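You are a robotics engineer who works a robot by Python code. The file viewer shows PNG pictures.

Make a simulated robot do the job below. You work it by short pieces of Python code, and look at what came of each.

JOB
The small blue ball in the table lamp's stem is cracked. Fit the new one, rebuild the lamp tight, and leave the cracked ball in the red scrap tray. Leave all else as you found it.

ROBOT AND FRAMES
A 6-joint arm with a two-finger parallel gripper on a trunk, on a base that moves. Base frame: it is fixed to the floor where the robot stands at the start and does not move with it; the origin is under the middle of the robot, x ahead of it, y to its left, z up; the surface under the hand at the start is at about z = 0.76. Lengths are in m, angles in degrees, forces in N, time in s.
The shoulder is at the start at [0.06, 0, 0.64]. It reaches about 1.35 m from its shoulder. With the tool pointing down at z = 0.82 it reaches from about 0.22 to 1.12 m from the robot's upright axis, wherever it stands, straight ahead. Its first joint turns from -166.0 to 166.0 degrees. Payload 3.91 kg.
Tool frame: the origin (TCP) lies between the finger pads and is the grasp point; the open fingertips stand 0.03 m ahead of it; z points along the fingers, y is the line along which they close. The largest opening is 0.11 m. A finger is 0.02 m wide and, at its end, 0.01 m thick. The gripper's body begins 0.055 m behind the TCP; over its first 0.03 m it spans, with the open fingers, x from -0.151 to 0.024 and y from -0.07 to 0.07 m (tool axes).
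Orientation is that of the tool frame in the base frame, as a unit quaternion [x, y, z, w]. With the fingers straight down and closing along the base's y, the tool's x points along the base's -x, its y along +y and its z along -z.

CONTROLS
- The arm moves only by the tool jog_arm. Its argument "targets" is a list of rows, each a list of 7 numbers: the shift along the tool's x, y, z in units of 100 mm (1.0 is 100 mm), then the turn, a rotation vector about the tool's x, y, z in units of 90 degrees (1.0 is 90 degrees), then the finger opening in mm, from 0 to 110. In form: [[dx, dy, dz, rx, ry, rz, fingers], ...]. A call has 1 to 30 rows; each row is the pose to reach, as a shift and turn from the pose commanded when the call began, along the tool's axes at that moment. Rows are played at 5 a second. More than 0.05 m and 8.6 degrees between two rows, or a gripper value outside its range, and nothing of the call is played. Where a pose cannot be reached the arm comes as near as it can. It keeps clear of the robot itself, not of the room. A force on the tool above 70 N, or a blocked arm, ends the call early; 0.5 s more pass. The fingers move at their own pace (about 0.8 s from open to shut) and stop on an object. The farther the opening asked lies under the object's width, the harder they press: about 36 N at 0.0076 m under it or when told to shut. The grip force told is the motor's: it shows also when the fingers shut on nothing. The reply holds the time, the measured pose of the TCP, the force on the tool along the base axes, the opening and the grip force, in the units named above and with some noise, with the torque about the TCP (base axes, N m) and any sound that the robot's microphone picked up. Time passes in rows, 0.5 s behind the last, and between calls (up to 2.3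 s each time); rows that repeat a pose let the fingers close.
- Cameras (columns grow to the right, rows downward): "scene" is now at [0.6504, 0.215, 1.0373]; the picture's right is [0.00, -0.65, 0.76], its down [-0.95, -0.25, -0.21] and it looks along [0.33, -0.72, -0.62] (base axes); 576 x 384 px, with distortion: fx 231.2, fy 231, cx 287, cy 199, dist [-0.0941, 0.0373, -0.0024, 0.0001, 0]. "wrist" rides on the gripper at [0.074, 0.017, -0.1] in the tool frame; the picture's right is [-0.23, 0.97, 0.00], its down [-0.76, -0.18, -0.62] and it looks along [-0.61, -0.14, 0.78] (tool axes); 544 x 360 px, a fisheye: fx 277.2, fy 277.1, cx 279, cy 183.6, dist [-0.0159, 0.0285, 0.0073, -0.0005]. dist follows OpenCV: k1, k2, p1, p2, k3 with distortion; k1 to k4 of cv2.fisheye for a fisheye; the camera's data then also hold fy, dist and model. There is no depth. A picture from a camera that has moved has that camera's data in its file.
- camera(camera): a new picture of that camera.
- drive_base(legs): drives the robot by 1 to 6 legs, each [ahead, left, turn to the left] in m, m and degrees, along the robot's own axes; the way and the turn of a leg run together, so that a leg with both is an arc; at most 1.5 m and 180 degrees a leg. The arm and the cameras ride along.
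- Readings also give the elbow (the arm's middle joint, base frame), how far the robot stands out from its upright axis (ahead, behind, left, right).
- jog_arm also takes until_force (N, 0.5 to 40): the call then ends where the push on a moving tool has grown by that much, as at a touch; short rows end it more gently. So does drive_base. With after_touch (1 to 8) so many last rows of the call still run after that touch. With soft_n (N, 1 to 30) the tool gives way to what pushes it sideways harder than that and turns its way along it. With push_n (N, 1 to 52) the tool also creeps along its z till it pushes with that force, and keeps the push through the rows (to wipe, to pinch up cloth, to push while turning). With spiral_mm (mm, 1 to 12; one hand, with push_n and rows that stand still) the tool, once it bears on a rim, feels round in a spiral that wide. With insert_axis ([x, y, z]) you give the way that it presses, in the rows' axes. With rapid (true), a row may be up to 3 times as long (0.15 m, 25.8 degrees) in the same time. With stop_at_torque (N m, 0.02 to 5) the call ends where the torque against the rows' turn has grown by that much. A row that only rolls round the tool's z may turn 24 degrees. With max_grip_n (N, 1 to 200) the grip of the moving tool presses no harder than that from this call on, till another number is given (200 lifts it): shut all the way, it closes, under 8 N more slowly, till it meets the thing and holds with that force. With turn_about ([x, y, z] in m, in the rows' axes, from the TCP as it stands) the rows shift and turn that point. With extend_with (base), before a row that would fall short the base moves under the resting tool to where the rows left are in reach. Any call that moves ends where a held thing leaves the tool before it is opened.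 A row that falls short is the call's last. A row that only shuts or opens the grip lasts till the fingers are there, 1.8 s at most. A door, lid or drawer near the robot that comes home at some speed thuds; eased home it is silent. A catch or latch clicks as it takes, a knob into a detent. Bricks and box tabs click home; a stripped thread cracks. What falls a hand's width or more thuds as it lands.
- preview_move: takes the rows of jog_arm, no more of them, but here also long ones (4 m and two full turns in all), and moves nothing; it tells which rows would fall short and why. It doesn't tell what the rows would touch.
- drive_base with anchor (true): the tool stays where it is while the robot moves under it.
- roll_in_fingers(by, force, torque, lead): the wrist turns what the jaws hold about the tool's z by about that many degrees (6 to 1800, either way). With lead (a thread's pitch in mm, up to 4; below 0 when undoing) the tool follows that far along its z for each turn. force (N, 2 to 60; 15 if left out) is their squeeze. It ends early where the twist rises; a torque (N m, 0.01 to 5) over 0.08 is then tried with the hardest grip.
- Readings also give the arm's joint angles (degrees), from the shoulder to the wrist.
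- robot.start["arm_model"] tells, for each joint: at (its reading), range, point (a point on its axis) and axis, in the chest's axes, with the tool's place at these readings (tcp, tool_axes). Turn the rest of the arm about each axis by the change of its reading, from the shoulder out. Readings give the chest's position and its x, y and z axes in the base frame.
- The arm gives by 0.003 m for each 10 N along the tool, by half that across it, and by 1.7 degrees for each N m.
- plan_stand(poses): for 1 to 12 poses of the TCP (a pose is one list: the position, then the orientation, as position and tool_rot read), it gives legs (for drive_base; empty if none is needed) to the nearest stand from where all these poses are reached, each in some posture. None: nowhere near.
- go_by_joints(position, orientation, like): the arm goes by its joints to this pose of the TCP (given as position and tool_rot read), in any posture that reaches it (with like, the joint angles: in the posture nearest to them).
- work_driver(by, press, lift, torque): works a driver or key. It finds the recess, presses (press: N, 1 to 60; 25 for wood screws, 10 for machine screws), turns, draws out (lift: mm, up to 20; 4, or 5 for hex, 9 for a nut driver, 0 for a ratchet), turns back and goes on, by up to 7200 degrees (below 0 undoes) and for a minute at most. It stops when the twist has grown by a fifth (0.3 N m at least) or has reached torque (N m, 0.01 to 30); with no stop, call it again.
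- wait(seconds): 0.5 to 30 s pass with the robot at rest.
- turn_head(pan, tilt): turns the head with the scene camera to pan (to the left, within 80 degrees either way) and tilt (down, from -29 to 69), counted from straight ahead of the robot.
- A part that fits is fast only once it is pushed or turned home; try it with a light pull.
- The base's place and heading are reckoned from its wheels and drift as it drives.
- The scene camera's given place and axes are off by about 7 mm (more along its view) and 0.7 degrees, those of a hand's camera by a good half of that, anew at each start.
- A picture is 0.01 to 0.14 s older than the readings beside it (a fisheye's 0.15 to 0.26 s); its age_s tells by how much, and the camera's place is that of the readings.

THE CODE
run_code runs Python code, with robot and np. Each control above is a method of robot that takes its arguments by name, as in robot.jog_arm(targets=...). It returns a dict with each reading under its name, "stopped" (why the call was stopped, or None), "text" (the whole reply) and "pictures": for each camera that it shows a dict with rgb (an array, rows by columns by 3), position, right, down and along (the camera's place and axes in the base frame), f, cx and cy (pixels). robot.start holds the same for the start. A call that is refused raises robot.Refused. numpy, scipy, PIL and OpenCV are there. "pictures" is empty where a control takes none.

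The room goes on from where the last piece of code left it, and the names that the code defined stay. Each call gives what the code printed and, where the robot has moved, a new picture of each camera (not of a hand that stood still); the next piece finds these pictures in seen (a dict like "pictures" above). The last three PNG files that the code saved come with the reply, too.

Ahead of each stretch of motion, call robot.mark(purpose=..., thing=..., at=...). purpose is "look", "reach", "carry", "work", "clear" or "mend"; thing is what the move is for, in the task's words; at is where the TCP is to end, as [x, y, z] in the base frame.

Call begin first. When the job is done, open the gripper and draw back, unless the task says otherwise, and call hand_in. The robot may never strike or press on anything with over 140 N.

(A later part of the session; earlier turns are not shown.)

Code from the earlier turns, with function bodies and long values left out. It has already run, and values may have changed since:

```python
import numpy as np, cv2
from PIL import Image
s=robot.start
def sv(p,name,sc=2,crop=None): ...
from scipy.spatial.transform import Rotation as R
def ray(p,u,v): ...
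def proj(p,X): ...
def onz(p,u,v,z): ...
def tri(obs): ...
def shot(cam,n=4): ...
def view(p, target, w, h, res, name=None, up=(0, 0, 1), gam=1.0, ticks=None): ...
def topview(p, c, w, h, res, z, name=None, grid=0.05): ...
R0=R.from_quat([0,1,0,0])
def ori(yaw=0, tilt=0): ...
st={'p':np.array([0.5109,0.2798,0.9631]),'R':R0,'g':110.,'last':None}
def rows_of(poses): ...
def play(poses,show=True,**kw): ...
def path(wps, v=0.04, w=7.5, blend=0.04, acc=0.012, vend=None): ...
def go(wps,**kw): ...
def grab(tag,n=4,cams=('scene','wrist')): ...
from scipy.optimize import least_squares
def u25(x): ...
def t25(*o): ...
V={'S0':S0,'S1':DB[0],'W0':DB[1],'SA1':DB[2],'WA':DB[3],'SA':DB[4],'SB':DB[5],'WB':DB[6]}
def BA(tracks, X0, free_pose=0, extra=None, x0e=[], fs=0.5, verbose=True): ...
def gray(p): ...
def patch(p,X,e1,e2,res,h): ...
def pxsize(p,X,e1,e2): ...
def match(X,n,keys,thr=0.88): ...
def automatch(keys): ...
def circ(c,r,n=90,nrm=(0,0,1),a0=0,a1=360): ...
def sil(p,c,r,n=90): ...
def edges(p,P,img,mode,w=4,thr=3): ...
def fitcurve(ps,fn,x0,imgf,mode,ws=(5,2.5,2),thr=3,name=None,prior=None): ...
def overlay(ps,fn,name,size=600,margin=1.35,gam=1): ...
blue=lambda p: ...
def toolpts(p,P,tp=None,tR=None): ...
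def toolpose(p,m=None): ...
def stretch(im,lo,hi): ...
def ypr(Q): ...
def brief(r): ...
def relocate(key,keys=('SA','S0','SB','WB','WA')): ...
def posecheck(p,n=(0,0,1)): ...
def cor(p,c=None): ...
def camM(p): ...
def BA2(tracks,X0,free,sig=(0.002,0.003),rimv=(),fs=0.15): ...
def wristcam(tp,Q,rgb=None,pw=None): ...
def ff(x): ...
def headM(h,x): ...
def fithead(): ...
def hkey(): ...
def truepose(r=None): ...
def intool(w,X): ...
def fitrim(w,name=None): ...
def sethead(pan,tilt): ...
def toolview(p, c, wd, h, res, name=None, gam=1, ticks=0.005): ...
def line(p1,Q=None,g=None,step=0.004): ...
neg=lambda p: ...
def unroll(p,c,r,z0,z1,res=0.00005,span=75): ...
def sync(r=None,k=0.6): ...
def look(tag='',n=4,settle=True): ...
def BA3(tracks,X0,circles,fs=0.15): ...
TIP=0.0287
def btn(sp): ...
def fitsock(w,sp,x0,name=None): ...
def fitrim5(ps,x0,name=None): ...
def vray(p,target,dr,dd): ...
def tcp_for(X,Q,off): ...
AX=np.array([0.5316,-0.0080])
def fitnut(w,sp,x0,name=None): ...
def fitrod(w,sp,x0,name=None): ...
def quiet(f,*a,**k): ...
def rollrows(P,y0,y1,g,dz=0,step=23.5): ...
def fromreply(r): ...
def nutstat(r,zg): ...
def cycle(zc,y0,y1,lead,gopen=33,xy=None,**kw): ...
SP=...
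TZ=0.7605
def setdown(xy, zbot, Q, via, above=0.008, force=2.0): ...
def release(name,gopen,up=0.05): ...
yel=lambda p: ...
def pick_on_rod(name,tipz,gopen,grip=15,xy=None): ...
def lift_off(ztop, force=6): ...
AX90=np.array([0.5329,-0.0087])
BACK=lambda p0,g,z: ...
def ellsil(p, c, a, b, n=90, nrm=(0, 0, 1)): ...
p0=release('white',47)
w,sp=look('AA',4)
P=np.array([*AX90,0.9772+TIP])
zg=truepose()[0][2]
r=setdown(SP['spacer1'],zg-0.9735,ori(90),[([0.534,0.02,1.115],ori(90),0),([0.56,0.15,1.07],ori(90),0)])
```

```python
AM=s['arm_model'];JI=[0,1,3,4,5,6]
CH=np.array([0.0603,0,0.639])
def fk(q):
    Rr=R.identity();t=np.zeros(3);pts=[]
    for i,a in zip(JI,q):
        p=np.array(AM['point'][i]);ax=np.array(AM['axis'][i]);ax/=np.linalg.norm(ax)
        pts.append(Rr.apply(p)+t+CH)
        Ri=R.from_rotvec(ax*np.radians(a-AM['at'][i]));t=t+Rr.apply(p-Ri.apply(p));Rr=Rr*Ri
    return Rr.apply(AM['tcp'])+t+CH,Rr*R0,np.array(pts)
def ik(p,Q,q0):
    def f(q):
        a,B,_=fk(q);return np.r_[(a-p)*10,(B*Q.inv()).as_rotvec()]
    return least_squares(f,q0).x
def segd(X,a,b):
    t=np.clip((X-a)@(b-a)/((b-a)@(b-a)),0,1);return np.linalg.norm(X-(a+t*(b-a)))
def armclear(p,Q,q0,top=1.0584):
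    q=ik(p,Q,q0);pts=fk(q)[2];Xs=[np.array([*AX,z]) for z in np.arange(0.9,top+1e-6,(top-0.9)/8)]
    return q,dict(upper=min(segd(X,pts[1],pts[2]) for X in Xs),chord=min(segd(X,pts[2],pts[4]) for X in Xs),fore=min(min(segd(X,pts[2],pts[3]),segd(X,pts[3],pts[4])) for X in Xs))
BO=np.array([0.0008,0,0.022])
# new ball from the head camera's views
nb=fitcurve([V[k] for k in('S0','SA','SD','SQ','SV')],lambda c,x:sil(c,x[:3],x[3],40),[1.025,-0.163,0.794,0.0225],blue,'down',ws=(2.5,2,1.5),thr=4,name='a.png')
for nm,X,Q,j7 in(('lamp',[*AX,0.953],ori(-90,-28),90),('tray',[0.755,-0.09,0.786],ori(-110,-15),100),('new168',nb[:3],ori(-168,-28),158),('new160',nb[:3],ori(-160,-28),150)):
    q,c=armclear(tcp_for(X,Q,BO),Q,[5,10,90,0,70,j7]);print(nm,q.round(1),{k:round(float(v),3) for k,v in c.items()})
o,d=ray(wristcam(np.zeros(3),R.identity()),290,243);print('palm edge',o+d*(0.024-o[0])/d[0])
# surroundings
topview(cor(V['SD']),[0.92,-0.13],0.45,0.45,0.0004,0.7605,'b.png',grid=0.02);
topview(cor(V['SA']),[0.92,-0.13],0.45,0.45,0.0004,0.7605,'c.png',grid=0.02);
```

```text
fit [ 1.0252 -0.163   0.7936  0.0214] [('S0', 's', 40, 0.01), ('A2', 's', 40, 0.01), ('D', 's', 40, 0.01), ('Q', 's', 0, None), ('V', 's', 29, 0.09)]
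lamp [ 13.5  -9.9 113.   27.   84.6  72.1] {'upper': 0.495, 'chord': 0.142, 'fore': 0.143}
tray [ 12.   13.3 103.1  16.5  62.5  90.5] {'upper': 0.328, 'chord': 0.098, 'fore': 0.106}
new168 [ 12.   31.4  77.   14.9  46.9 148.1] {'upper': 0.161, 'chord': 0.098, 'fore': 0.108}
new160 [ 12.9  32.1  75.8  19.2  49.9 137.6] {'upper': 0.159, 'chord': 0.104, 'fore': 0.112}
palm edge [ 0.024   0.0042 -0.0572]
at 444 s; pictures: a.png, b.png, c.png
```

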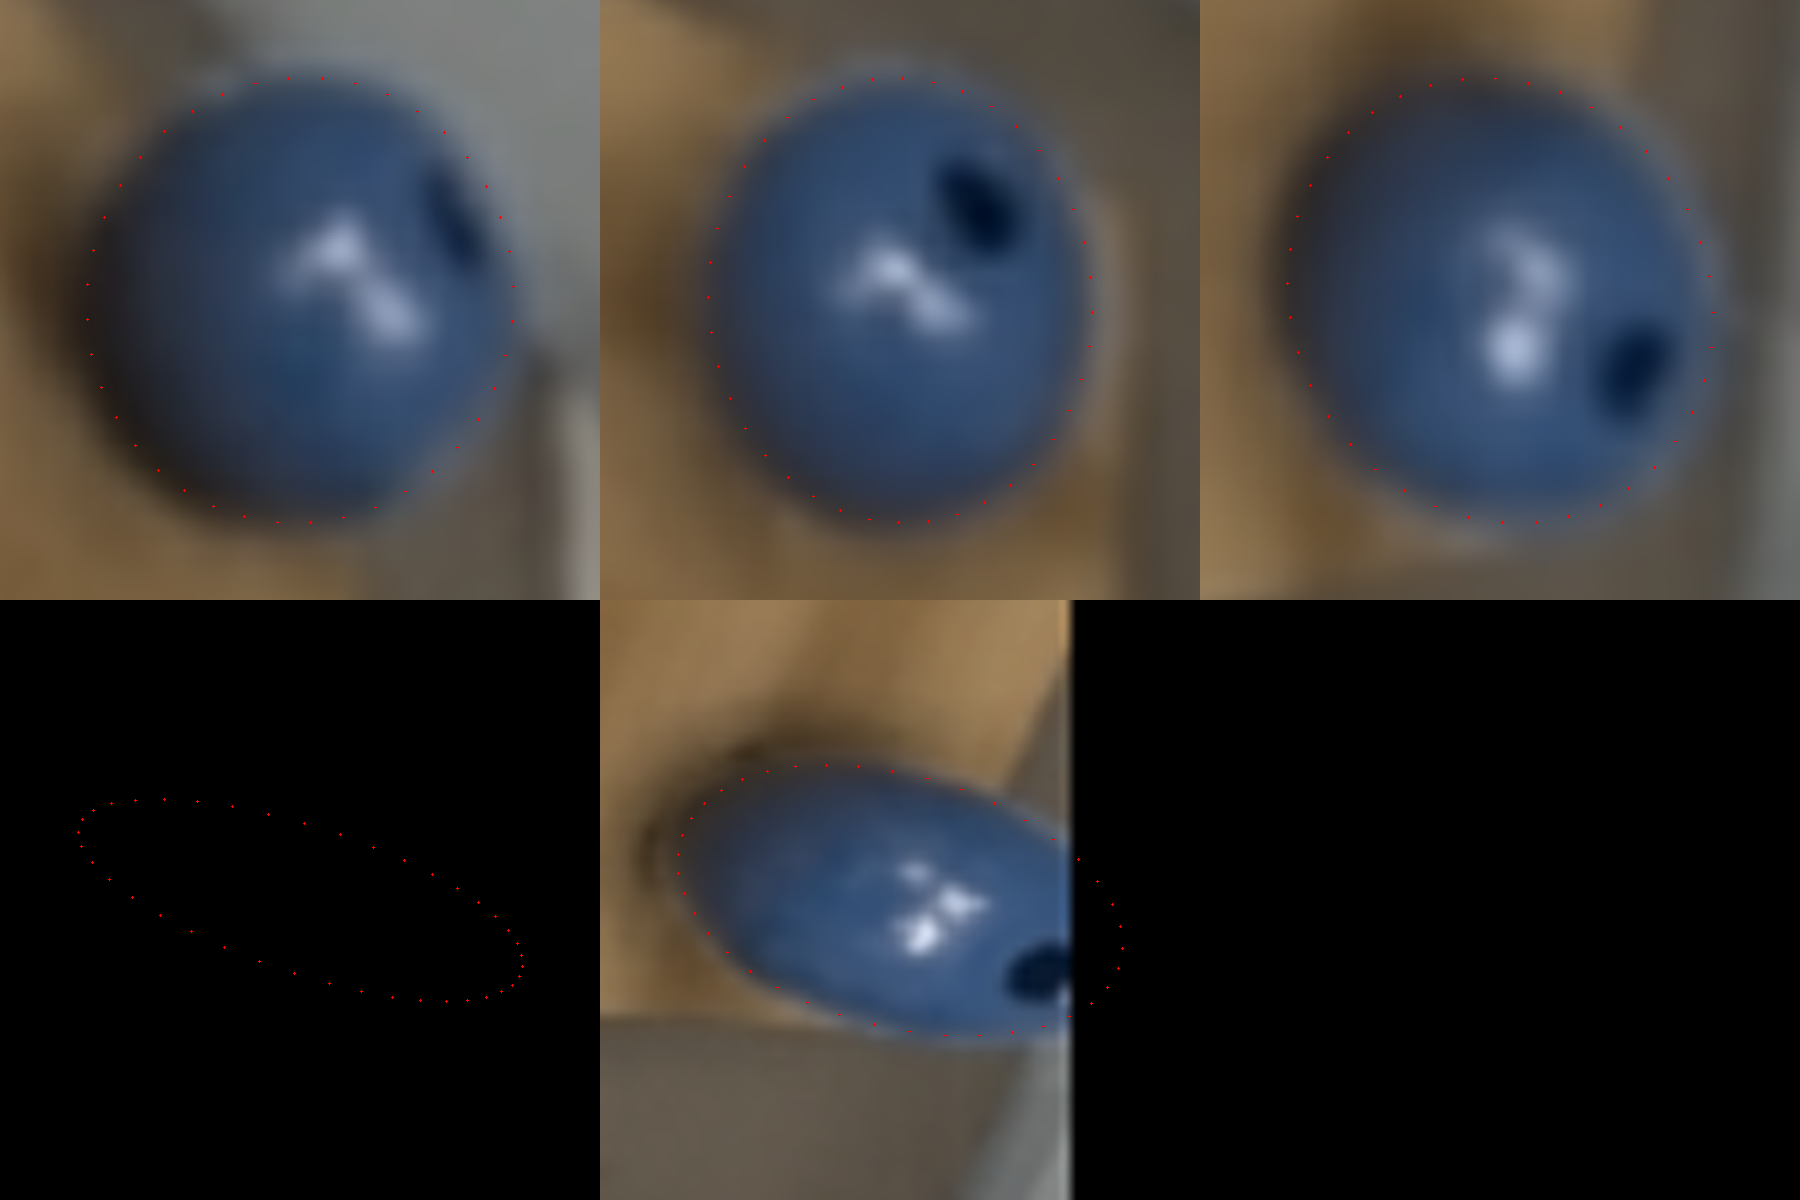

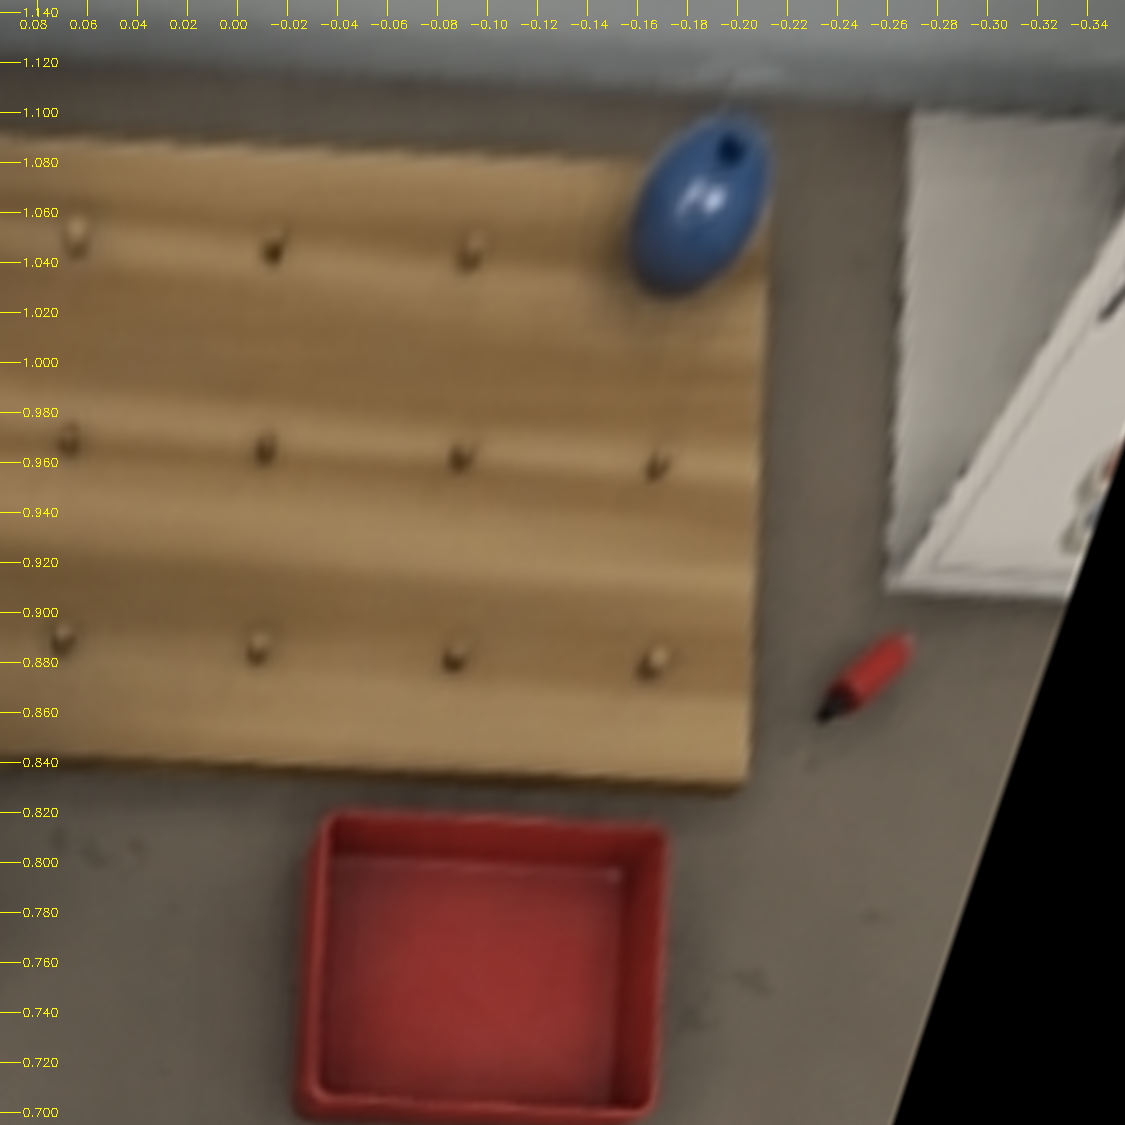

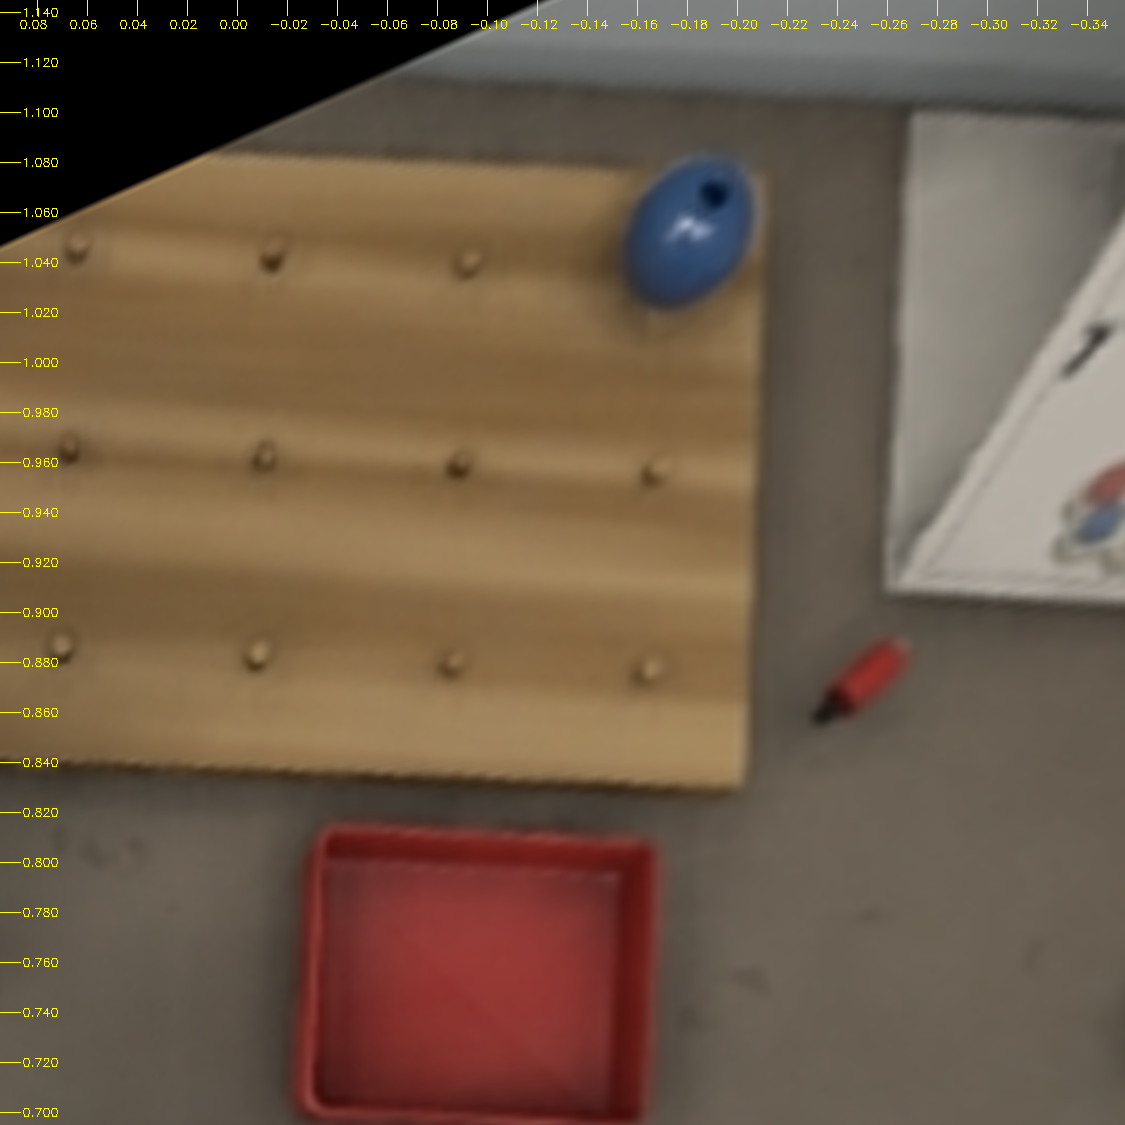

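```python
p0=release('spacer1',38)
Qb=ori(-90,-28);AXm=np.array([0.5316,-0.0080])
B=lambda z,Q=None,xy=None:tcp_for([*(AXm if xy is None else xy),z],Qb if Q is None else Q,BO)
robot.mark(purpose="reach",thing="cracked blue ball",at=list(B(0.953)))
r=go([(p0+[0,0,0.08],ori(88),40),([0.555,0.165,1.05],ori(5),48),([0.535,0.06,1.135],ori(-62),56),(B(1.115,ori(-90,-22)),ori(-90,-22),58),(B(1.075),Qb,58),(B(1.015),Qb,58)],blend=0.04,show=False)
w,sp=look('AB',4);brief(st['last'])
old=fitcurve([w,sp],lambda c,x:sil(c,x[:3],x[3]),[*AXm,0.953,0.0225],blue,'down',ws=(4,2,1.5),thr=4,name='a.png')
rod=fitcurve([w],lambda c,x:circ([*x,1.0584],0.0031,40),AXm,gray,'up',ws=(4,3,2),thr=5,name='b.png')
print(intool(w,old[:3]))
```

```text
t 453.4 TRUE [ 0.5302 -0.02    1.0331] [-90.36  28.07  -0.26] read [0.5303, -0.0193, 1.0324] F [0.3, 0.1, -0.3] T [0.01, 0.04, 0.01] w 0.0569 gf 0.0 j [13.9, -10.9, 0.0, 107.3, 27.2, 90.7, 75.0] stop: None
   >> mean force: [-0.49, -0.38, 0.0]
fit [ 0.5317 -0.0088  0.9552  0.0223] [('AB', 'w', 69, 0.13), ('AB', 's', 84, 0.18)]
fit [ 0.5318 -0.0085] [('AB', 'w', 30, 0.31)]
[-0.0268  0.0018  0.074 ]
at 453 s; pictures: scene, wrist, a.png, b.png
```

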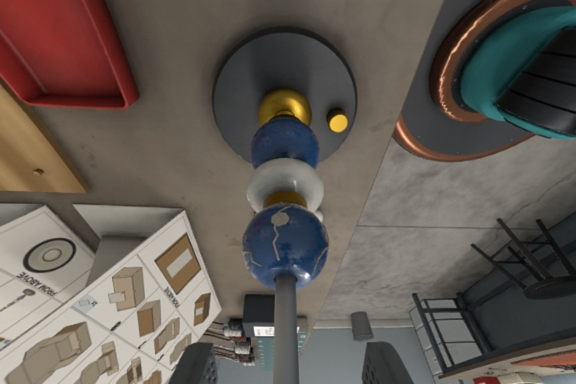

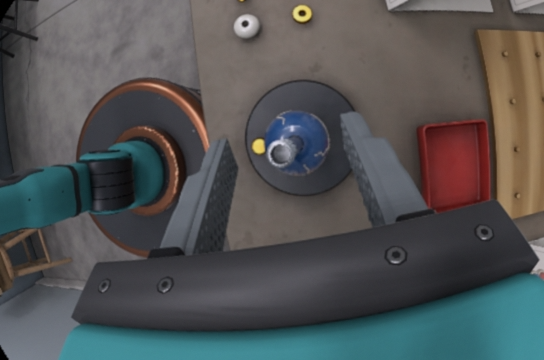

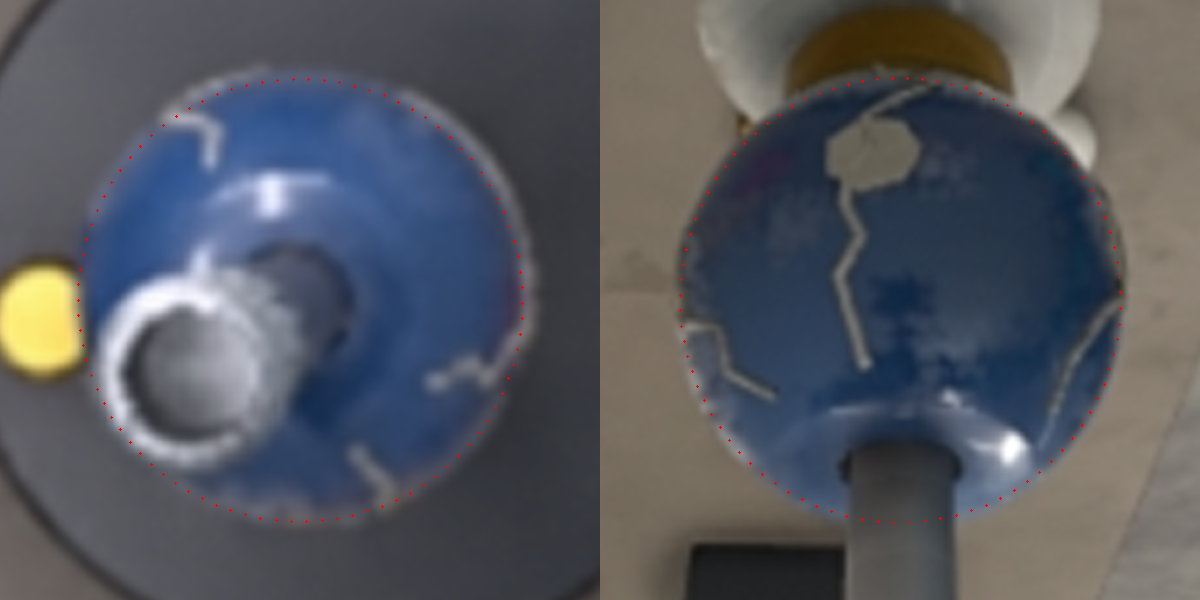

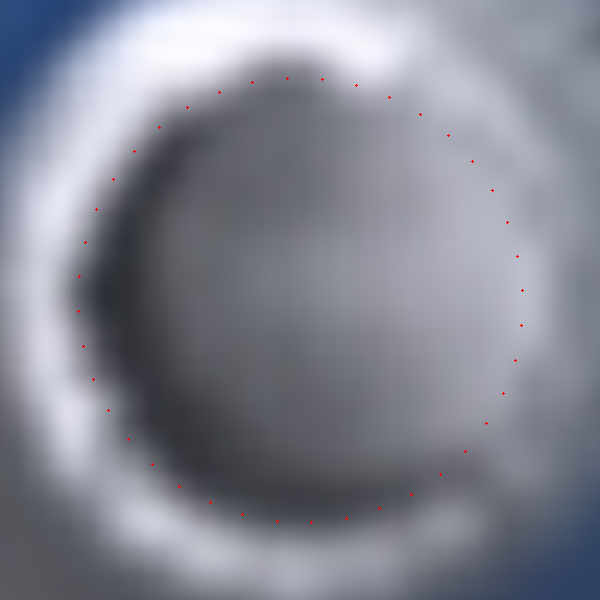

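```python
AXm=np.array([0.5318,-0.0085]);sync(k=0.5)
r=go([(B(0.985),Qb,56)],v=0.018,acc=0.008,show=False);sync(k=0.5);print(st['p']-B(0.985))
r=play([(B(z),Qb,55) for z in np.linspace(0.985,0.9545,8)[1:]],until_force=3)
assert not r['stopped']
sync(k=0.5)
r=play([(B(0.9545),Qb,52),(B(0.9545),Qb,0),(B(0.9545),Qb,0)],max_grip_n=12)
assert 0.041<r['gripper_width']<0.047
TRAY=np.array([0.745,-0.088])
robot.mark(purpose="carry",thing="cracked blue ball",at=[*TRAY,0.805])
r=lift_off(B(1.0584+0.019+0.012)[2])
w,sp=look('AC',2,settle=True)
x=fitcurve([w],lambda c,x:sil(c,x[:3],0.0223),toolpts(w,BO),blue,'down',ws=(4,2,1.5),thr=4);print(intool(w,x))
```

```text
[ 0.0007 -0.0008  0.0006]
t 456.5 TRUE [ 0.5317 -0.0195  0.9735] [-90.4   28.12  -0.33] read [0.5314, -0.0192, 0.9728] F [-0.6, -0.8, 0.2] T [0.04, 0.01, 0.02] w 0.0545 gf 0.0 j [13.8, -10.2, 0.0, 113.0, 27.3, 85.1, 72.2] stop: None
t 458.0 TRUE [ 0.5314 -0.0195  0.9734] [-89.81  28.15  -0.06] read [0.5312, -0.0192, 0.9727] F [0.5, -0.6, 0.4] T [-0.01, 0.01, 0.0] w 0.045 gf 10.0 j [13.8, -10.3, 0.0, 113.0, 27.4, 85.1, 71.7] stop: None
   >> mean force: [0.59, -0.05, 0.1]
t 464.1 TRUE [ 0.5305 -0.0195  1.108 ] [-89.81  28.14  -0.04] read [0.5315, -0.0191, 1.1079] F [0.4, 0.0, -1.1] T [-0.06, -0.01, -0.01] w 0.045 gf 10.0 j [13.8, -10.6, 0.0, 99.2, 27.5, 97.6, 78.2] stop: None
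fit [ 0.5303 -0.0077  1.0872] [('AC', 'w', 80, 0.11)]
[ 0.0001 -0.0005  0.0241]
at 465 s; pictures: scene, wrist
```

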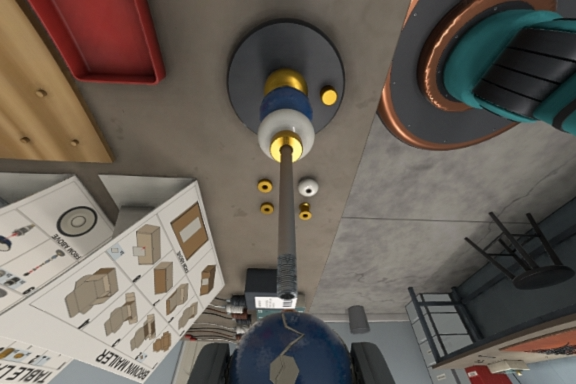

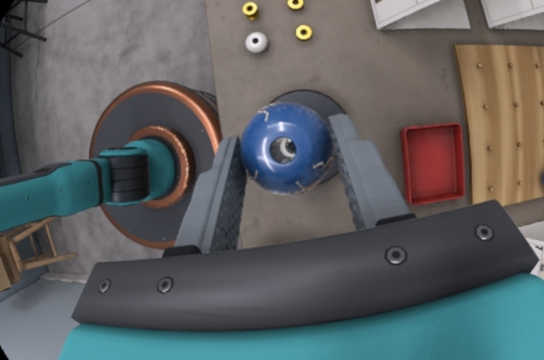

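```python
sync(k=0.5);Qt=ori(-105,-18);TRAY=np.array([0.746,-0.082])
Bt=lambda z:tcp_for([*TRAY,z],Qt,BO+[0,0,0.0015])
wps=[(B(1.105,xy=[0.57,-0.025]),ori(-93,-26),0),(B(1.07,Qt,xy=[0.72,-0.075]),Qt,0),(Bt(0.90),Qt,0),(Bt(0.797),Qt,0)]
def checkpath(ps):
    q=np.array(st['last']['joint angles'])[JI];m=1;J=[]
    for p,Q,g in ps:
        q,c=armclear(p,Q,q);m=min(m,c['chord'],c['fore']);J.append(q)
    J=np.array(J);print('min arm-to-rod',round(m,3),'joint min',J.min(0).round(),'max',J.max(0).round());return m
ps=path(wps,blend=0.05);assert checkpath(ps)>0.085
r=play(ps,show=False);sync(k=0.5);p0=st['p'].copy();print(p0-Bt(0.797))
r=play([(p0-[0,0,dz],Qt,0) for dz in np.arange(0.003,0.024,0.002)],until_force=2)
print('ball centre',truepose()[1].apply(BO+[0,0,0.0015])+truepose()[0])
```

```text
min arm-to-rod 0.103 joint min [12. -9. 84. 18. 65. 79.] max [ 14.  12. 103.  27.  97.  92.]
[ 0.0009 -0.0008  0.0012]
t 470.3 TRUE [ 0.7454 -0.0904  0.8081] [-105.19   18.02    0.19] read [0.7453, -0.0905, 0.8081] F [0.0, -0.4, -2.4] T [-0.05, -0.01, 0.0] w 0.045 gf 9.7 j [12.8, 12.3, 0.0, 104.3, 20.2, 63.6, 83.4] stop: stopped in row 8: the force on the tool changed by as much as was asked; the commanded pose now lies on the row's line, as far along as the tool got
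   >> stopped in row 8: the force on the tool changed by as much as was asked; the commanded pose now lies on the row's line, as far along as the tool got
ball centre [ 0.7476 -0.0827  0.786 ]
at 470 s; pictures: scene, wrist
```

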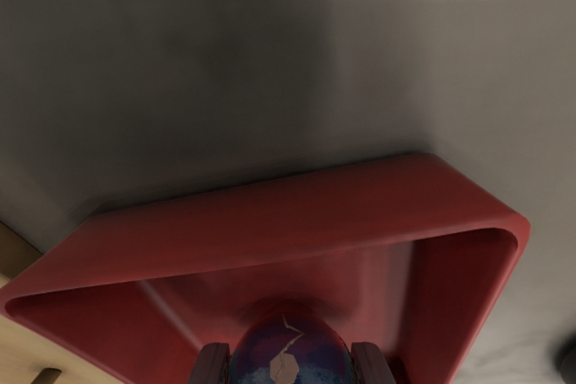

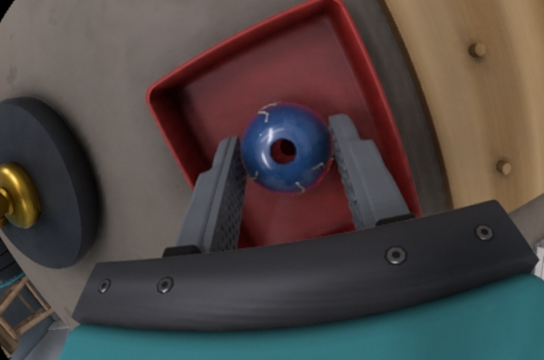

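```python
r=robot.wait(seconds=0.5);brief(r);st['last']=r
sync(k=0.5);p0=st['p'].copy();Q0=st['R']
robot.mark(purpose="clear",thing="cracked blue ball",at=list(p0+[0,0,0.06]))
r=play([(p0,Q0,54),(p0,Q0,56),(p0,Q0,56)])
w,sp=look('AD',1,settle=False)
x=fitcurve([w],lambda c,x:sil(c,x[:3],0.0223),toolpts(w,BO),blue,'down',ws=(6,3,1.5),thr=4);print(intool(w,x))
Qn=ori(-172,-28);NB=np.array([1.0252,-0.163,0.7925])
Bn=lambda dz,back=0:tcp_for(NB+[-back,0,dz],Qn,BO)
wps=[(p0+[0,0,0.07],ori(-108,-18),56),(Bn(0.125,0.15),ori(-155,-25),58),(Bn(0.10,0.03),Qn,58),(Bn(0.055,0.012),Qn,58)]
ps=path(wps,blend=0.05);checkpath(ps);print(len(ps))
print(robot.preview_move(targets=rows_of(ps[:30]))['text'])
```

```text
t 470.8 TRUE [ 0.7453 -0.0903  0.8084] [-105.18   18.01    0.22] read [0.7453, -0.0904, 0.8085] F [-0.7, -0.5, -1.6] T [-0.02, 0.04, 0.02] w 0.045 gf 9.9 j [12.7, 12.3, 0.0, 104.3, 20.2, 63.6, 83.4] stop: None
   >> mean force: [0.16, -0.19, -0.85]
t 472.1 TRUE [ 0.7453 -0.0898  0.8077] [-105.23   18.06    0.07] read [0.7467, -0.0909, 0.8067] F [0.1, 0.9, 0.0] T [0.02, 0.0, -0.02] w 0.0563 gf 0.0 j [12.7, 12.3, 0.0, 104.3, 20.2, 63.7, 83.4] stop: None
   >> mean force: [0.11, -0.03, -0.09]
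fit [ 0.7455 -0.0876  0.7822] [('AD', 'w', 88, 0.1)]
[-0.0058 -0.0004  0.0248]
min arm-to-rod 0.104 joint min [12. 11. 75. 11. 50. 85.] max [ 15.  29. 103.  20.  69. 155.]
16
every row is in reach
at 472 s; pictures: scene, wrist
```

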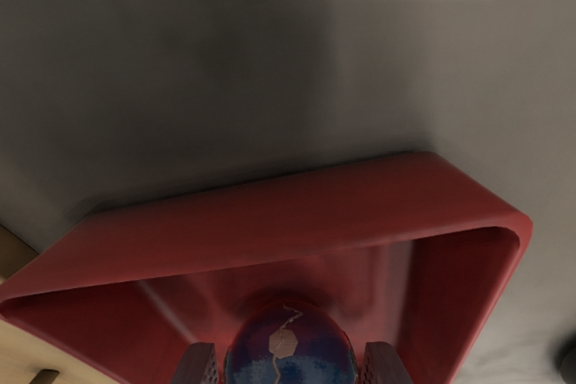

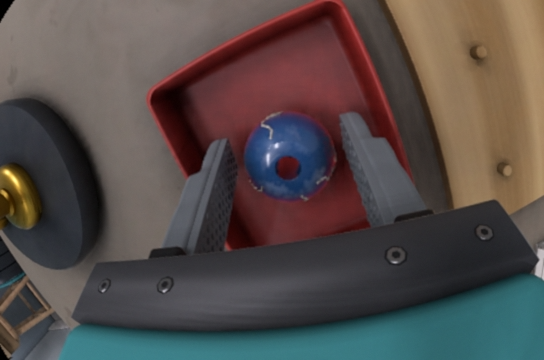

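```python
robot.mark(purpose="reach",thing="new blue ball",at=list(Bn(0)))
r=play(ps,show=False)
w,sp=look('AE',4);brief(st['last'])
nb=fitcurve([w,sp],lambda c,x:sil(c,x[:3],x[3]),[*NB,0.0223],blue,'down',ws=(6,3,1.5),thr=4,name='a.png')
hole=fitcurve([w,sp],lambda c,x:circ(x[:3],x[3],40),[*nb[:2],nb[2]+0.019,0.0056],gray,'any',ws=(3,2,1.5),thr=3,name='b.png')
```

```text
t 476.9 TRUE [ 1.0018 -0.1642  0.8656] [-172.1    27.92   -0.05] read [1.003, -0.1649, 0.8644] F [0.7, 0.0, 0.2] T [0.02, -0.03, -0.01] w 0.057 gf 0.1 j [11.9, 27.9, 0.0, 76.3, 12.0, 49.5, 154.5] stop: None
   >> mean force: [0.01, -0.31, 0.15]
fit [ 1.0244 -0.1623  0.7944  0.022 ] [('AE', 'w', 90, 0.04), ('AE', 's', 78, 0.09)]
fit [ 1.0247 -0.1621  0.8132  0.0054] [('AE', 'w', 39, 0.21), ('AE', 's', 40, 0.12)]
at 477 s; pictures: scene, wrist, a.png, b.png
```

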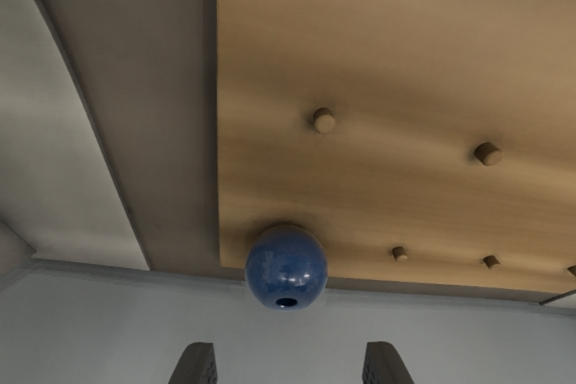

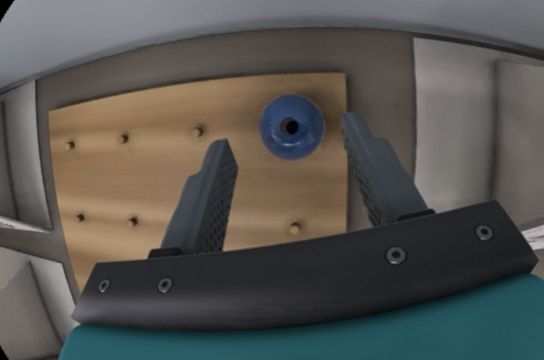

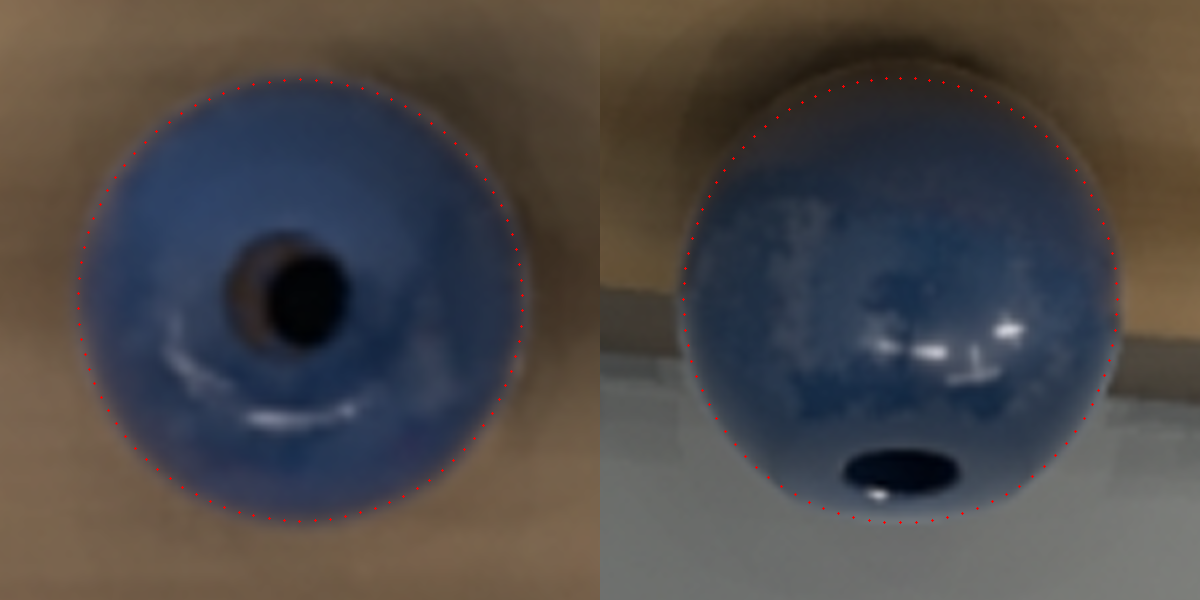

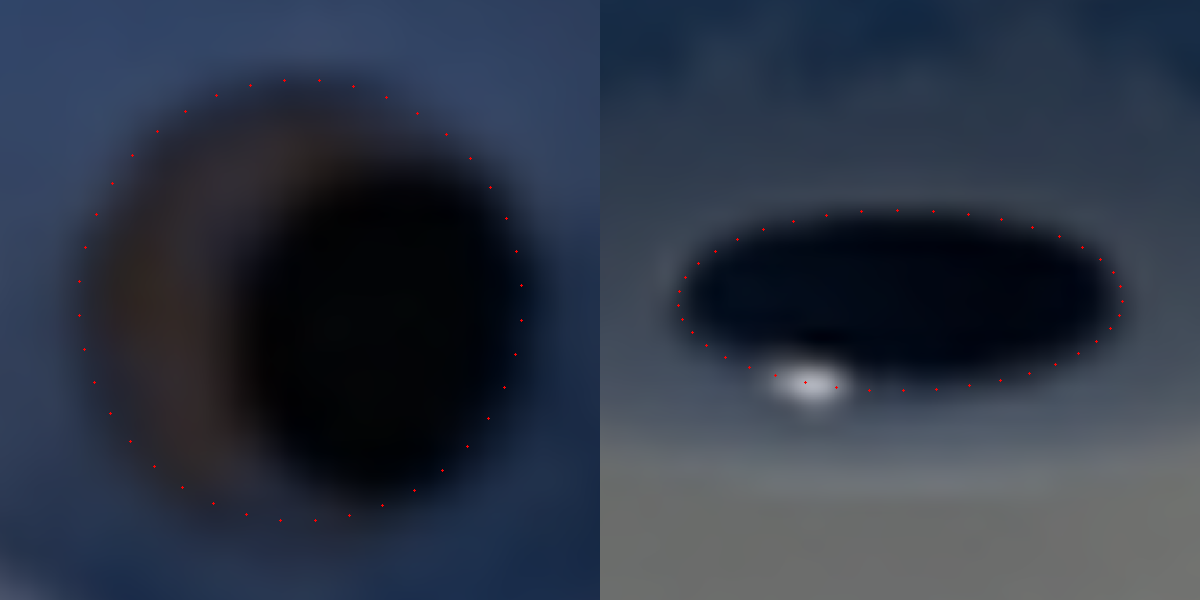

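```python
NB=np.array([1.0246,-0.1622,0.7932]);BO=np.array([0.0008,0,0.0212]);sync(k=0.5)
r=go([(Bn(0.035),Qn,56),(Bn(0.014),Qn,55)],v=0.018,acc=0.008,show=False);sync(k=0.5);print(st['p']-Bn(0.014))
r=play([(Bn(dz),Qn,54) for dz in(0.010,0.006,0.003,0)],until_force=3)
assert not r['stopped']
sync(k=0.5);print(st['p']-Bn(0))
r=play([(Bn(0),Qn,51),(Bn(0),Qn,0),(Bn(0),Qn,0)],max_grip_n=18)
assert 0.041<r['gripper_width']<0.047
robot.mark(purpose="carry",thing="new blue ball",at=list(B(0.9535)))
sync(k=0.5);p0=st['p'].copy()
r=play([(p0+[0,0,dz],st['R'],0) for dz in(0.003,0.007,0.012,0.018)],until_force=6)
sync(k=0.5)
wps=[(Bn(0.07,0.008),Qn,0),(Bn(0.20,0.13),ori(-160,-28),0),(B(1.115,ori(-115,-28),xy=[0.68,-0.07]),ori(-115,-28),0),(B(1.115),Qb,0),(B(1.092),Qb,0)]
ps=path(wps,blend=0.05,v=0.035);print(len(ps));assert checkpath(ps)>0.085 and not r['stopped']
r=play(ps,show=False)
w,sp=look('AF',6);brief(st['last'])
sv(sp,'a.png',4,(190,220,390,384));sv(w,'b.png',6,(220,80,360,210))
```

```text
[-0.0006  0.0012  0.0014]
t 480.2 TRUE [ 1.015  -0.1633  0.8107] [-172.18   27.97   -0.2 ] read [1.0152, -0.164, 0.8103] F [0.6, -0.1, 0.4] T [0.02, -0.04, 0.0] w 0.0547 gf 0.1 j [11.7, 30.4, 0.0, 78.2, 13.0, 45.3, 153.5] stop: None
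[ 0.001   0.0003 -0.0008]
t 481.5 TRUE [ 1.0144 -0.1635  0.8121] [-171.96   27.93    0.3 ] read [1.0161, -0.1638, 0.8117] F [0.7, 0.1, 1.5] T [0.0, -0.03, -0.02] w 0.0444 gf 17.5 j [11.6, 30.3, 0.0, 78.3, 12.4, 45.2, 153.8] stop: None
   >> mean force: [0.52, -0.16, 0.75]
t 482.9 TRUE [ 1.0137 -0.1637  0.8299] [-171.94   27.8     0.3 ] read [1.0137, -0.164, 0.83] F [0.5, -0.6, -1.3] T [-0.01, 0.03, -0.01] w 0.0444 gf 17.0 j [11.6, 29.8, 0.0, 77.1, 12.0, 46.9, 154.2] stop: None
22
min arm-to-rod 0.099 joint min [ 12. -10.  75.  11.  48.  79.] max [ 16.  30.  99.  28.  99. 155.]
t 489.0 TRUE [ 0.5309 -0.0221  1.107 ] [-89.88  28.31   0.13] read [0.5319, -0.0216, 1.1069] F [-0.3, -0.1, -0.6] T [0.0, 0.04, 0.0] w 0.0444 gf 17.1 j [14.2, -10.5, 0.0, 99.3, 27.7, 97.5, 77.9] stop: None
   >> mean force: [-0.09, 0.54, -0.54]
at 489 s; pictures: scene, wrist, a.png, b.png
```

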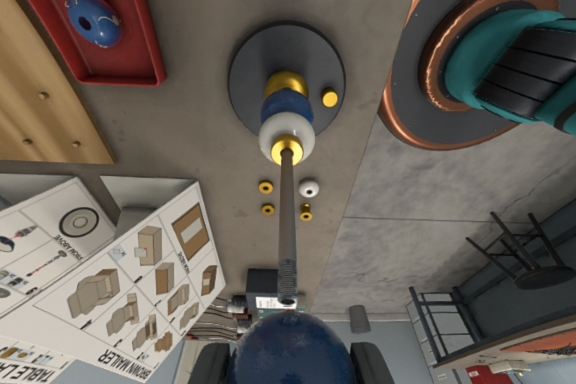

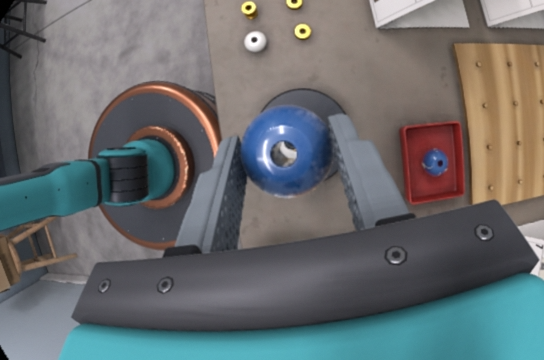

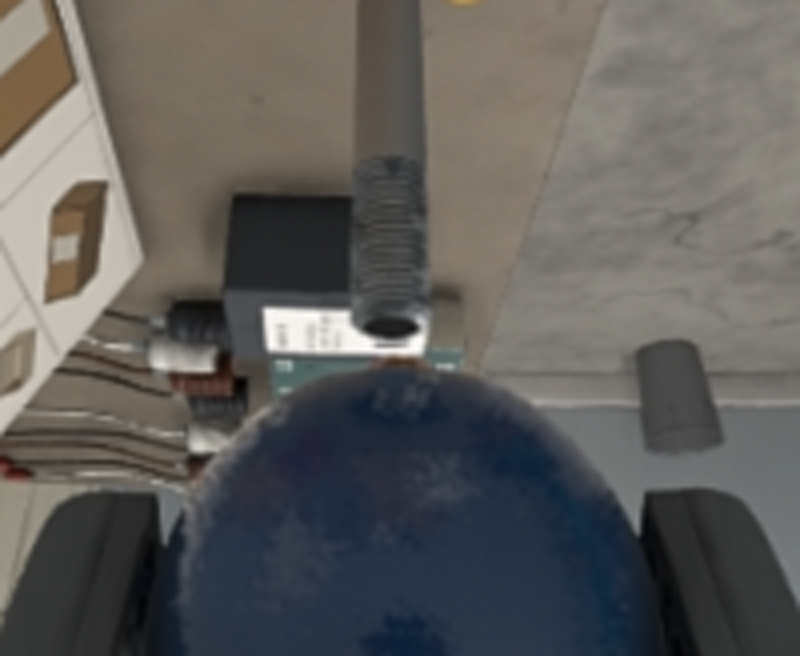

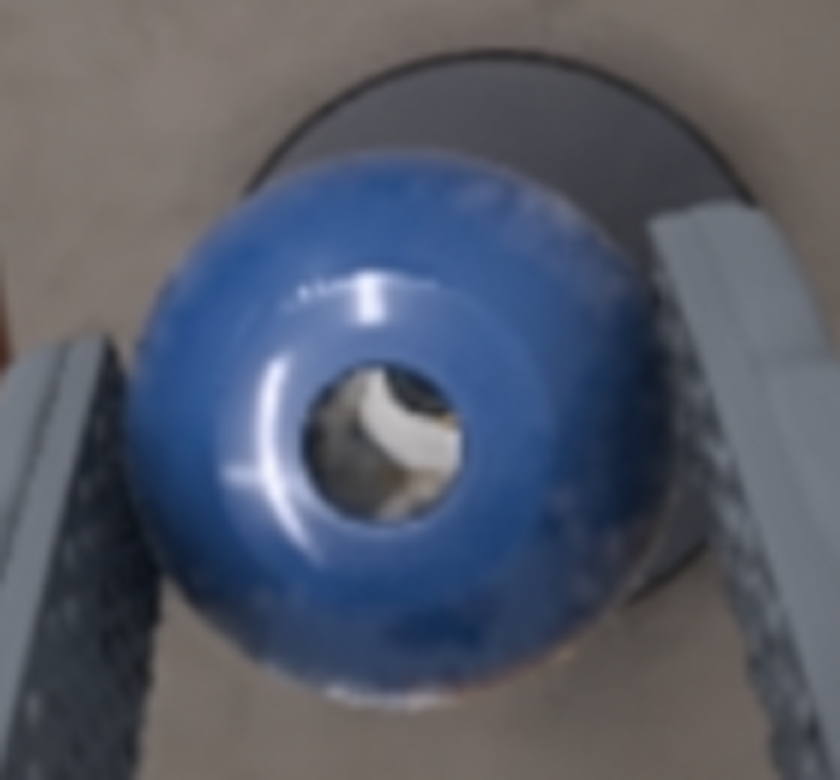

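```python
bc=fitcurve([w,sp],lambda c,x:sil(c,x[:3],x[3]),[*toolpts(w,BO),0.0223],blue,'down',ws=(4,2,1.5),thr=4,name='a.png');print('centre in tool',intool(w,bc[:3]))
th=fitcurve([w],lambda c,x:circ([*x[:2],bc[2]+0.0198],x[2],40),[*bc[:2],0.0055],blue,'up',ws=(3,2,1.5),thr=3)
print('top hole',th,'tilt deg',np.degrees((th[:2]-bc[:2])/0.0198))
rs=fitcurve([sp],lambda c,x:circ([*x,1.0584],0.0031,40),AXm,gray,'up',ws=(2,1.5,1.2),thr=5,name='b.png')
botc=np.r_[2*bc[:2]-th[:2],bc[2]-0.0198];print('bottom hole',botc)
overlay([w],lambda c:[circ([*th[:2],bc[2]+0.0198],0.0055,40),circ(botc,0.0055,60),circ([*AXm,1.0584],0.005,24),circ([*AXm,1.0584],0.0031,16)],'c.png',size=800)
```

```text
fit [ 0.5306 -0.0119  1.0882  0.0221] [('AF', 'w', 77, 0.09), ('AF', 's', 22, 0.1)]
centre in tool [ 0.     -0.0003  0.0214]
fit [ 0.5311 -0.0122  0.0054] [('AF', 'w', 40, 0.09)]
top hole [ 0.5311 -0.0122  0.0054] tilt deg [ 1.4522 -0.8499]
fit [ 0.5318 -0.0081] [('AF', 's', 40, 0.01)]
bottom hole [ 0.5301 -0.0116  1.0684]
at 489 s; pictures: a.png, b.png, c.png
```

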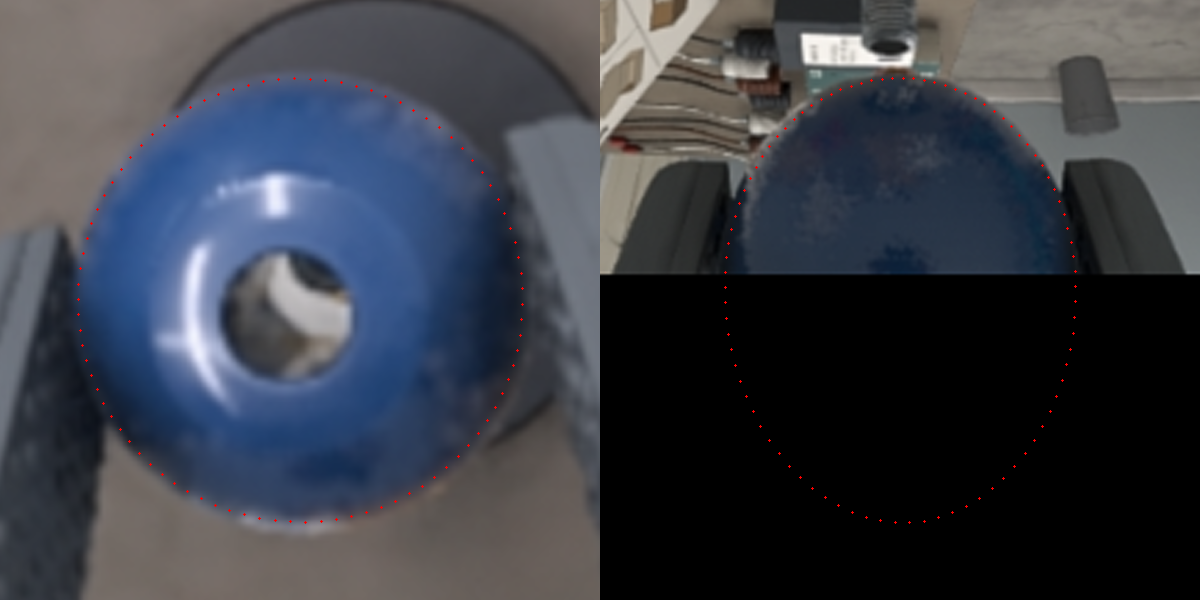

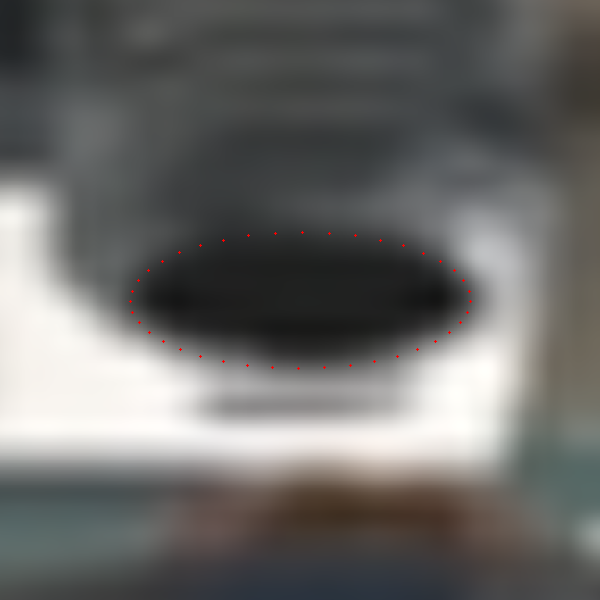

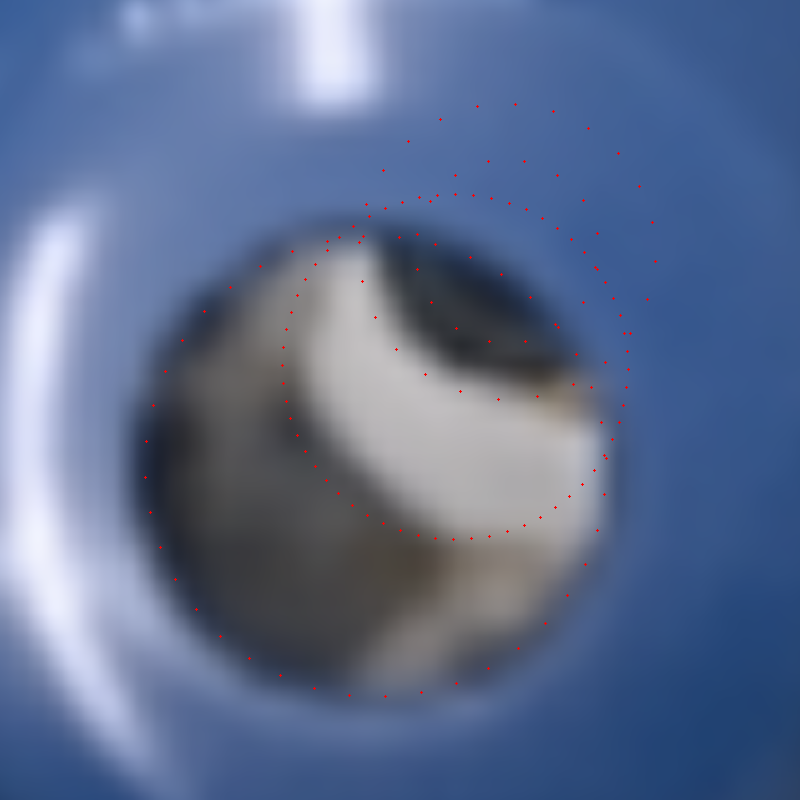

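```python
hb=intool(w,[0.5307,-0.0117,1.0684]);ht=intool(w,[*th[:2],bc[2]+0.0198]);print(hb,ht)
ROD=np.array([0.5319,-0.0081]);sync(k=0.5)
Hb=lambda z:tcp_for([*ROD,z],Qb,hb)
r=play([(Hb(1.066),Qb,0),(Hb(1.0625),Qb,0),(Hb(1.0625),Qb,0)],show=False)
w,sp=look('AG',4);brief(st['last']);print('bore bottom',toolpts(w,hb),'top',toolpts(w,ht))
overlay([w],lambda c:[circ(toolpts(w,ht),0.0055,40),circ(toolpts(w,hb),0.0055,60),circ([*ROD,1.0584],0.0031,16)],'c.png',size=800)
sv(sp,'a.png',4,(190,220,390,384))
```

```text
[-0.0091 -0.0003  0.0389] [0.0092 0.0002 0.0038]
t 490.2 TRUE [ 0.5318 -0.0186  1.1019] [-89.91  27.81   0.06] read [0.5323, -0.018, 1.1019] F [0.2, 0.0, -0.1] T [0.0, -0.01, 0.0] w 0.0444 gf 17.2 j [13.6, -10.6, 0.0, 99.9, 27.2, 96.8, 78.2] stop: None
   >> mean force: [-0.13, 0.15, -0.95]
bore bottom [ 0.5316 -0.0085  1.0631] top [ 0.532  -0.0087  1.1027]
at 490 s; pictures: scene, wrist, c.png, a.png
```

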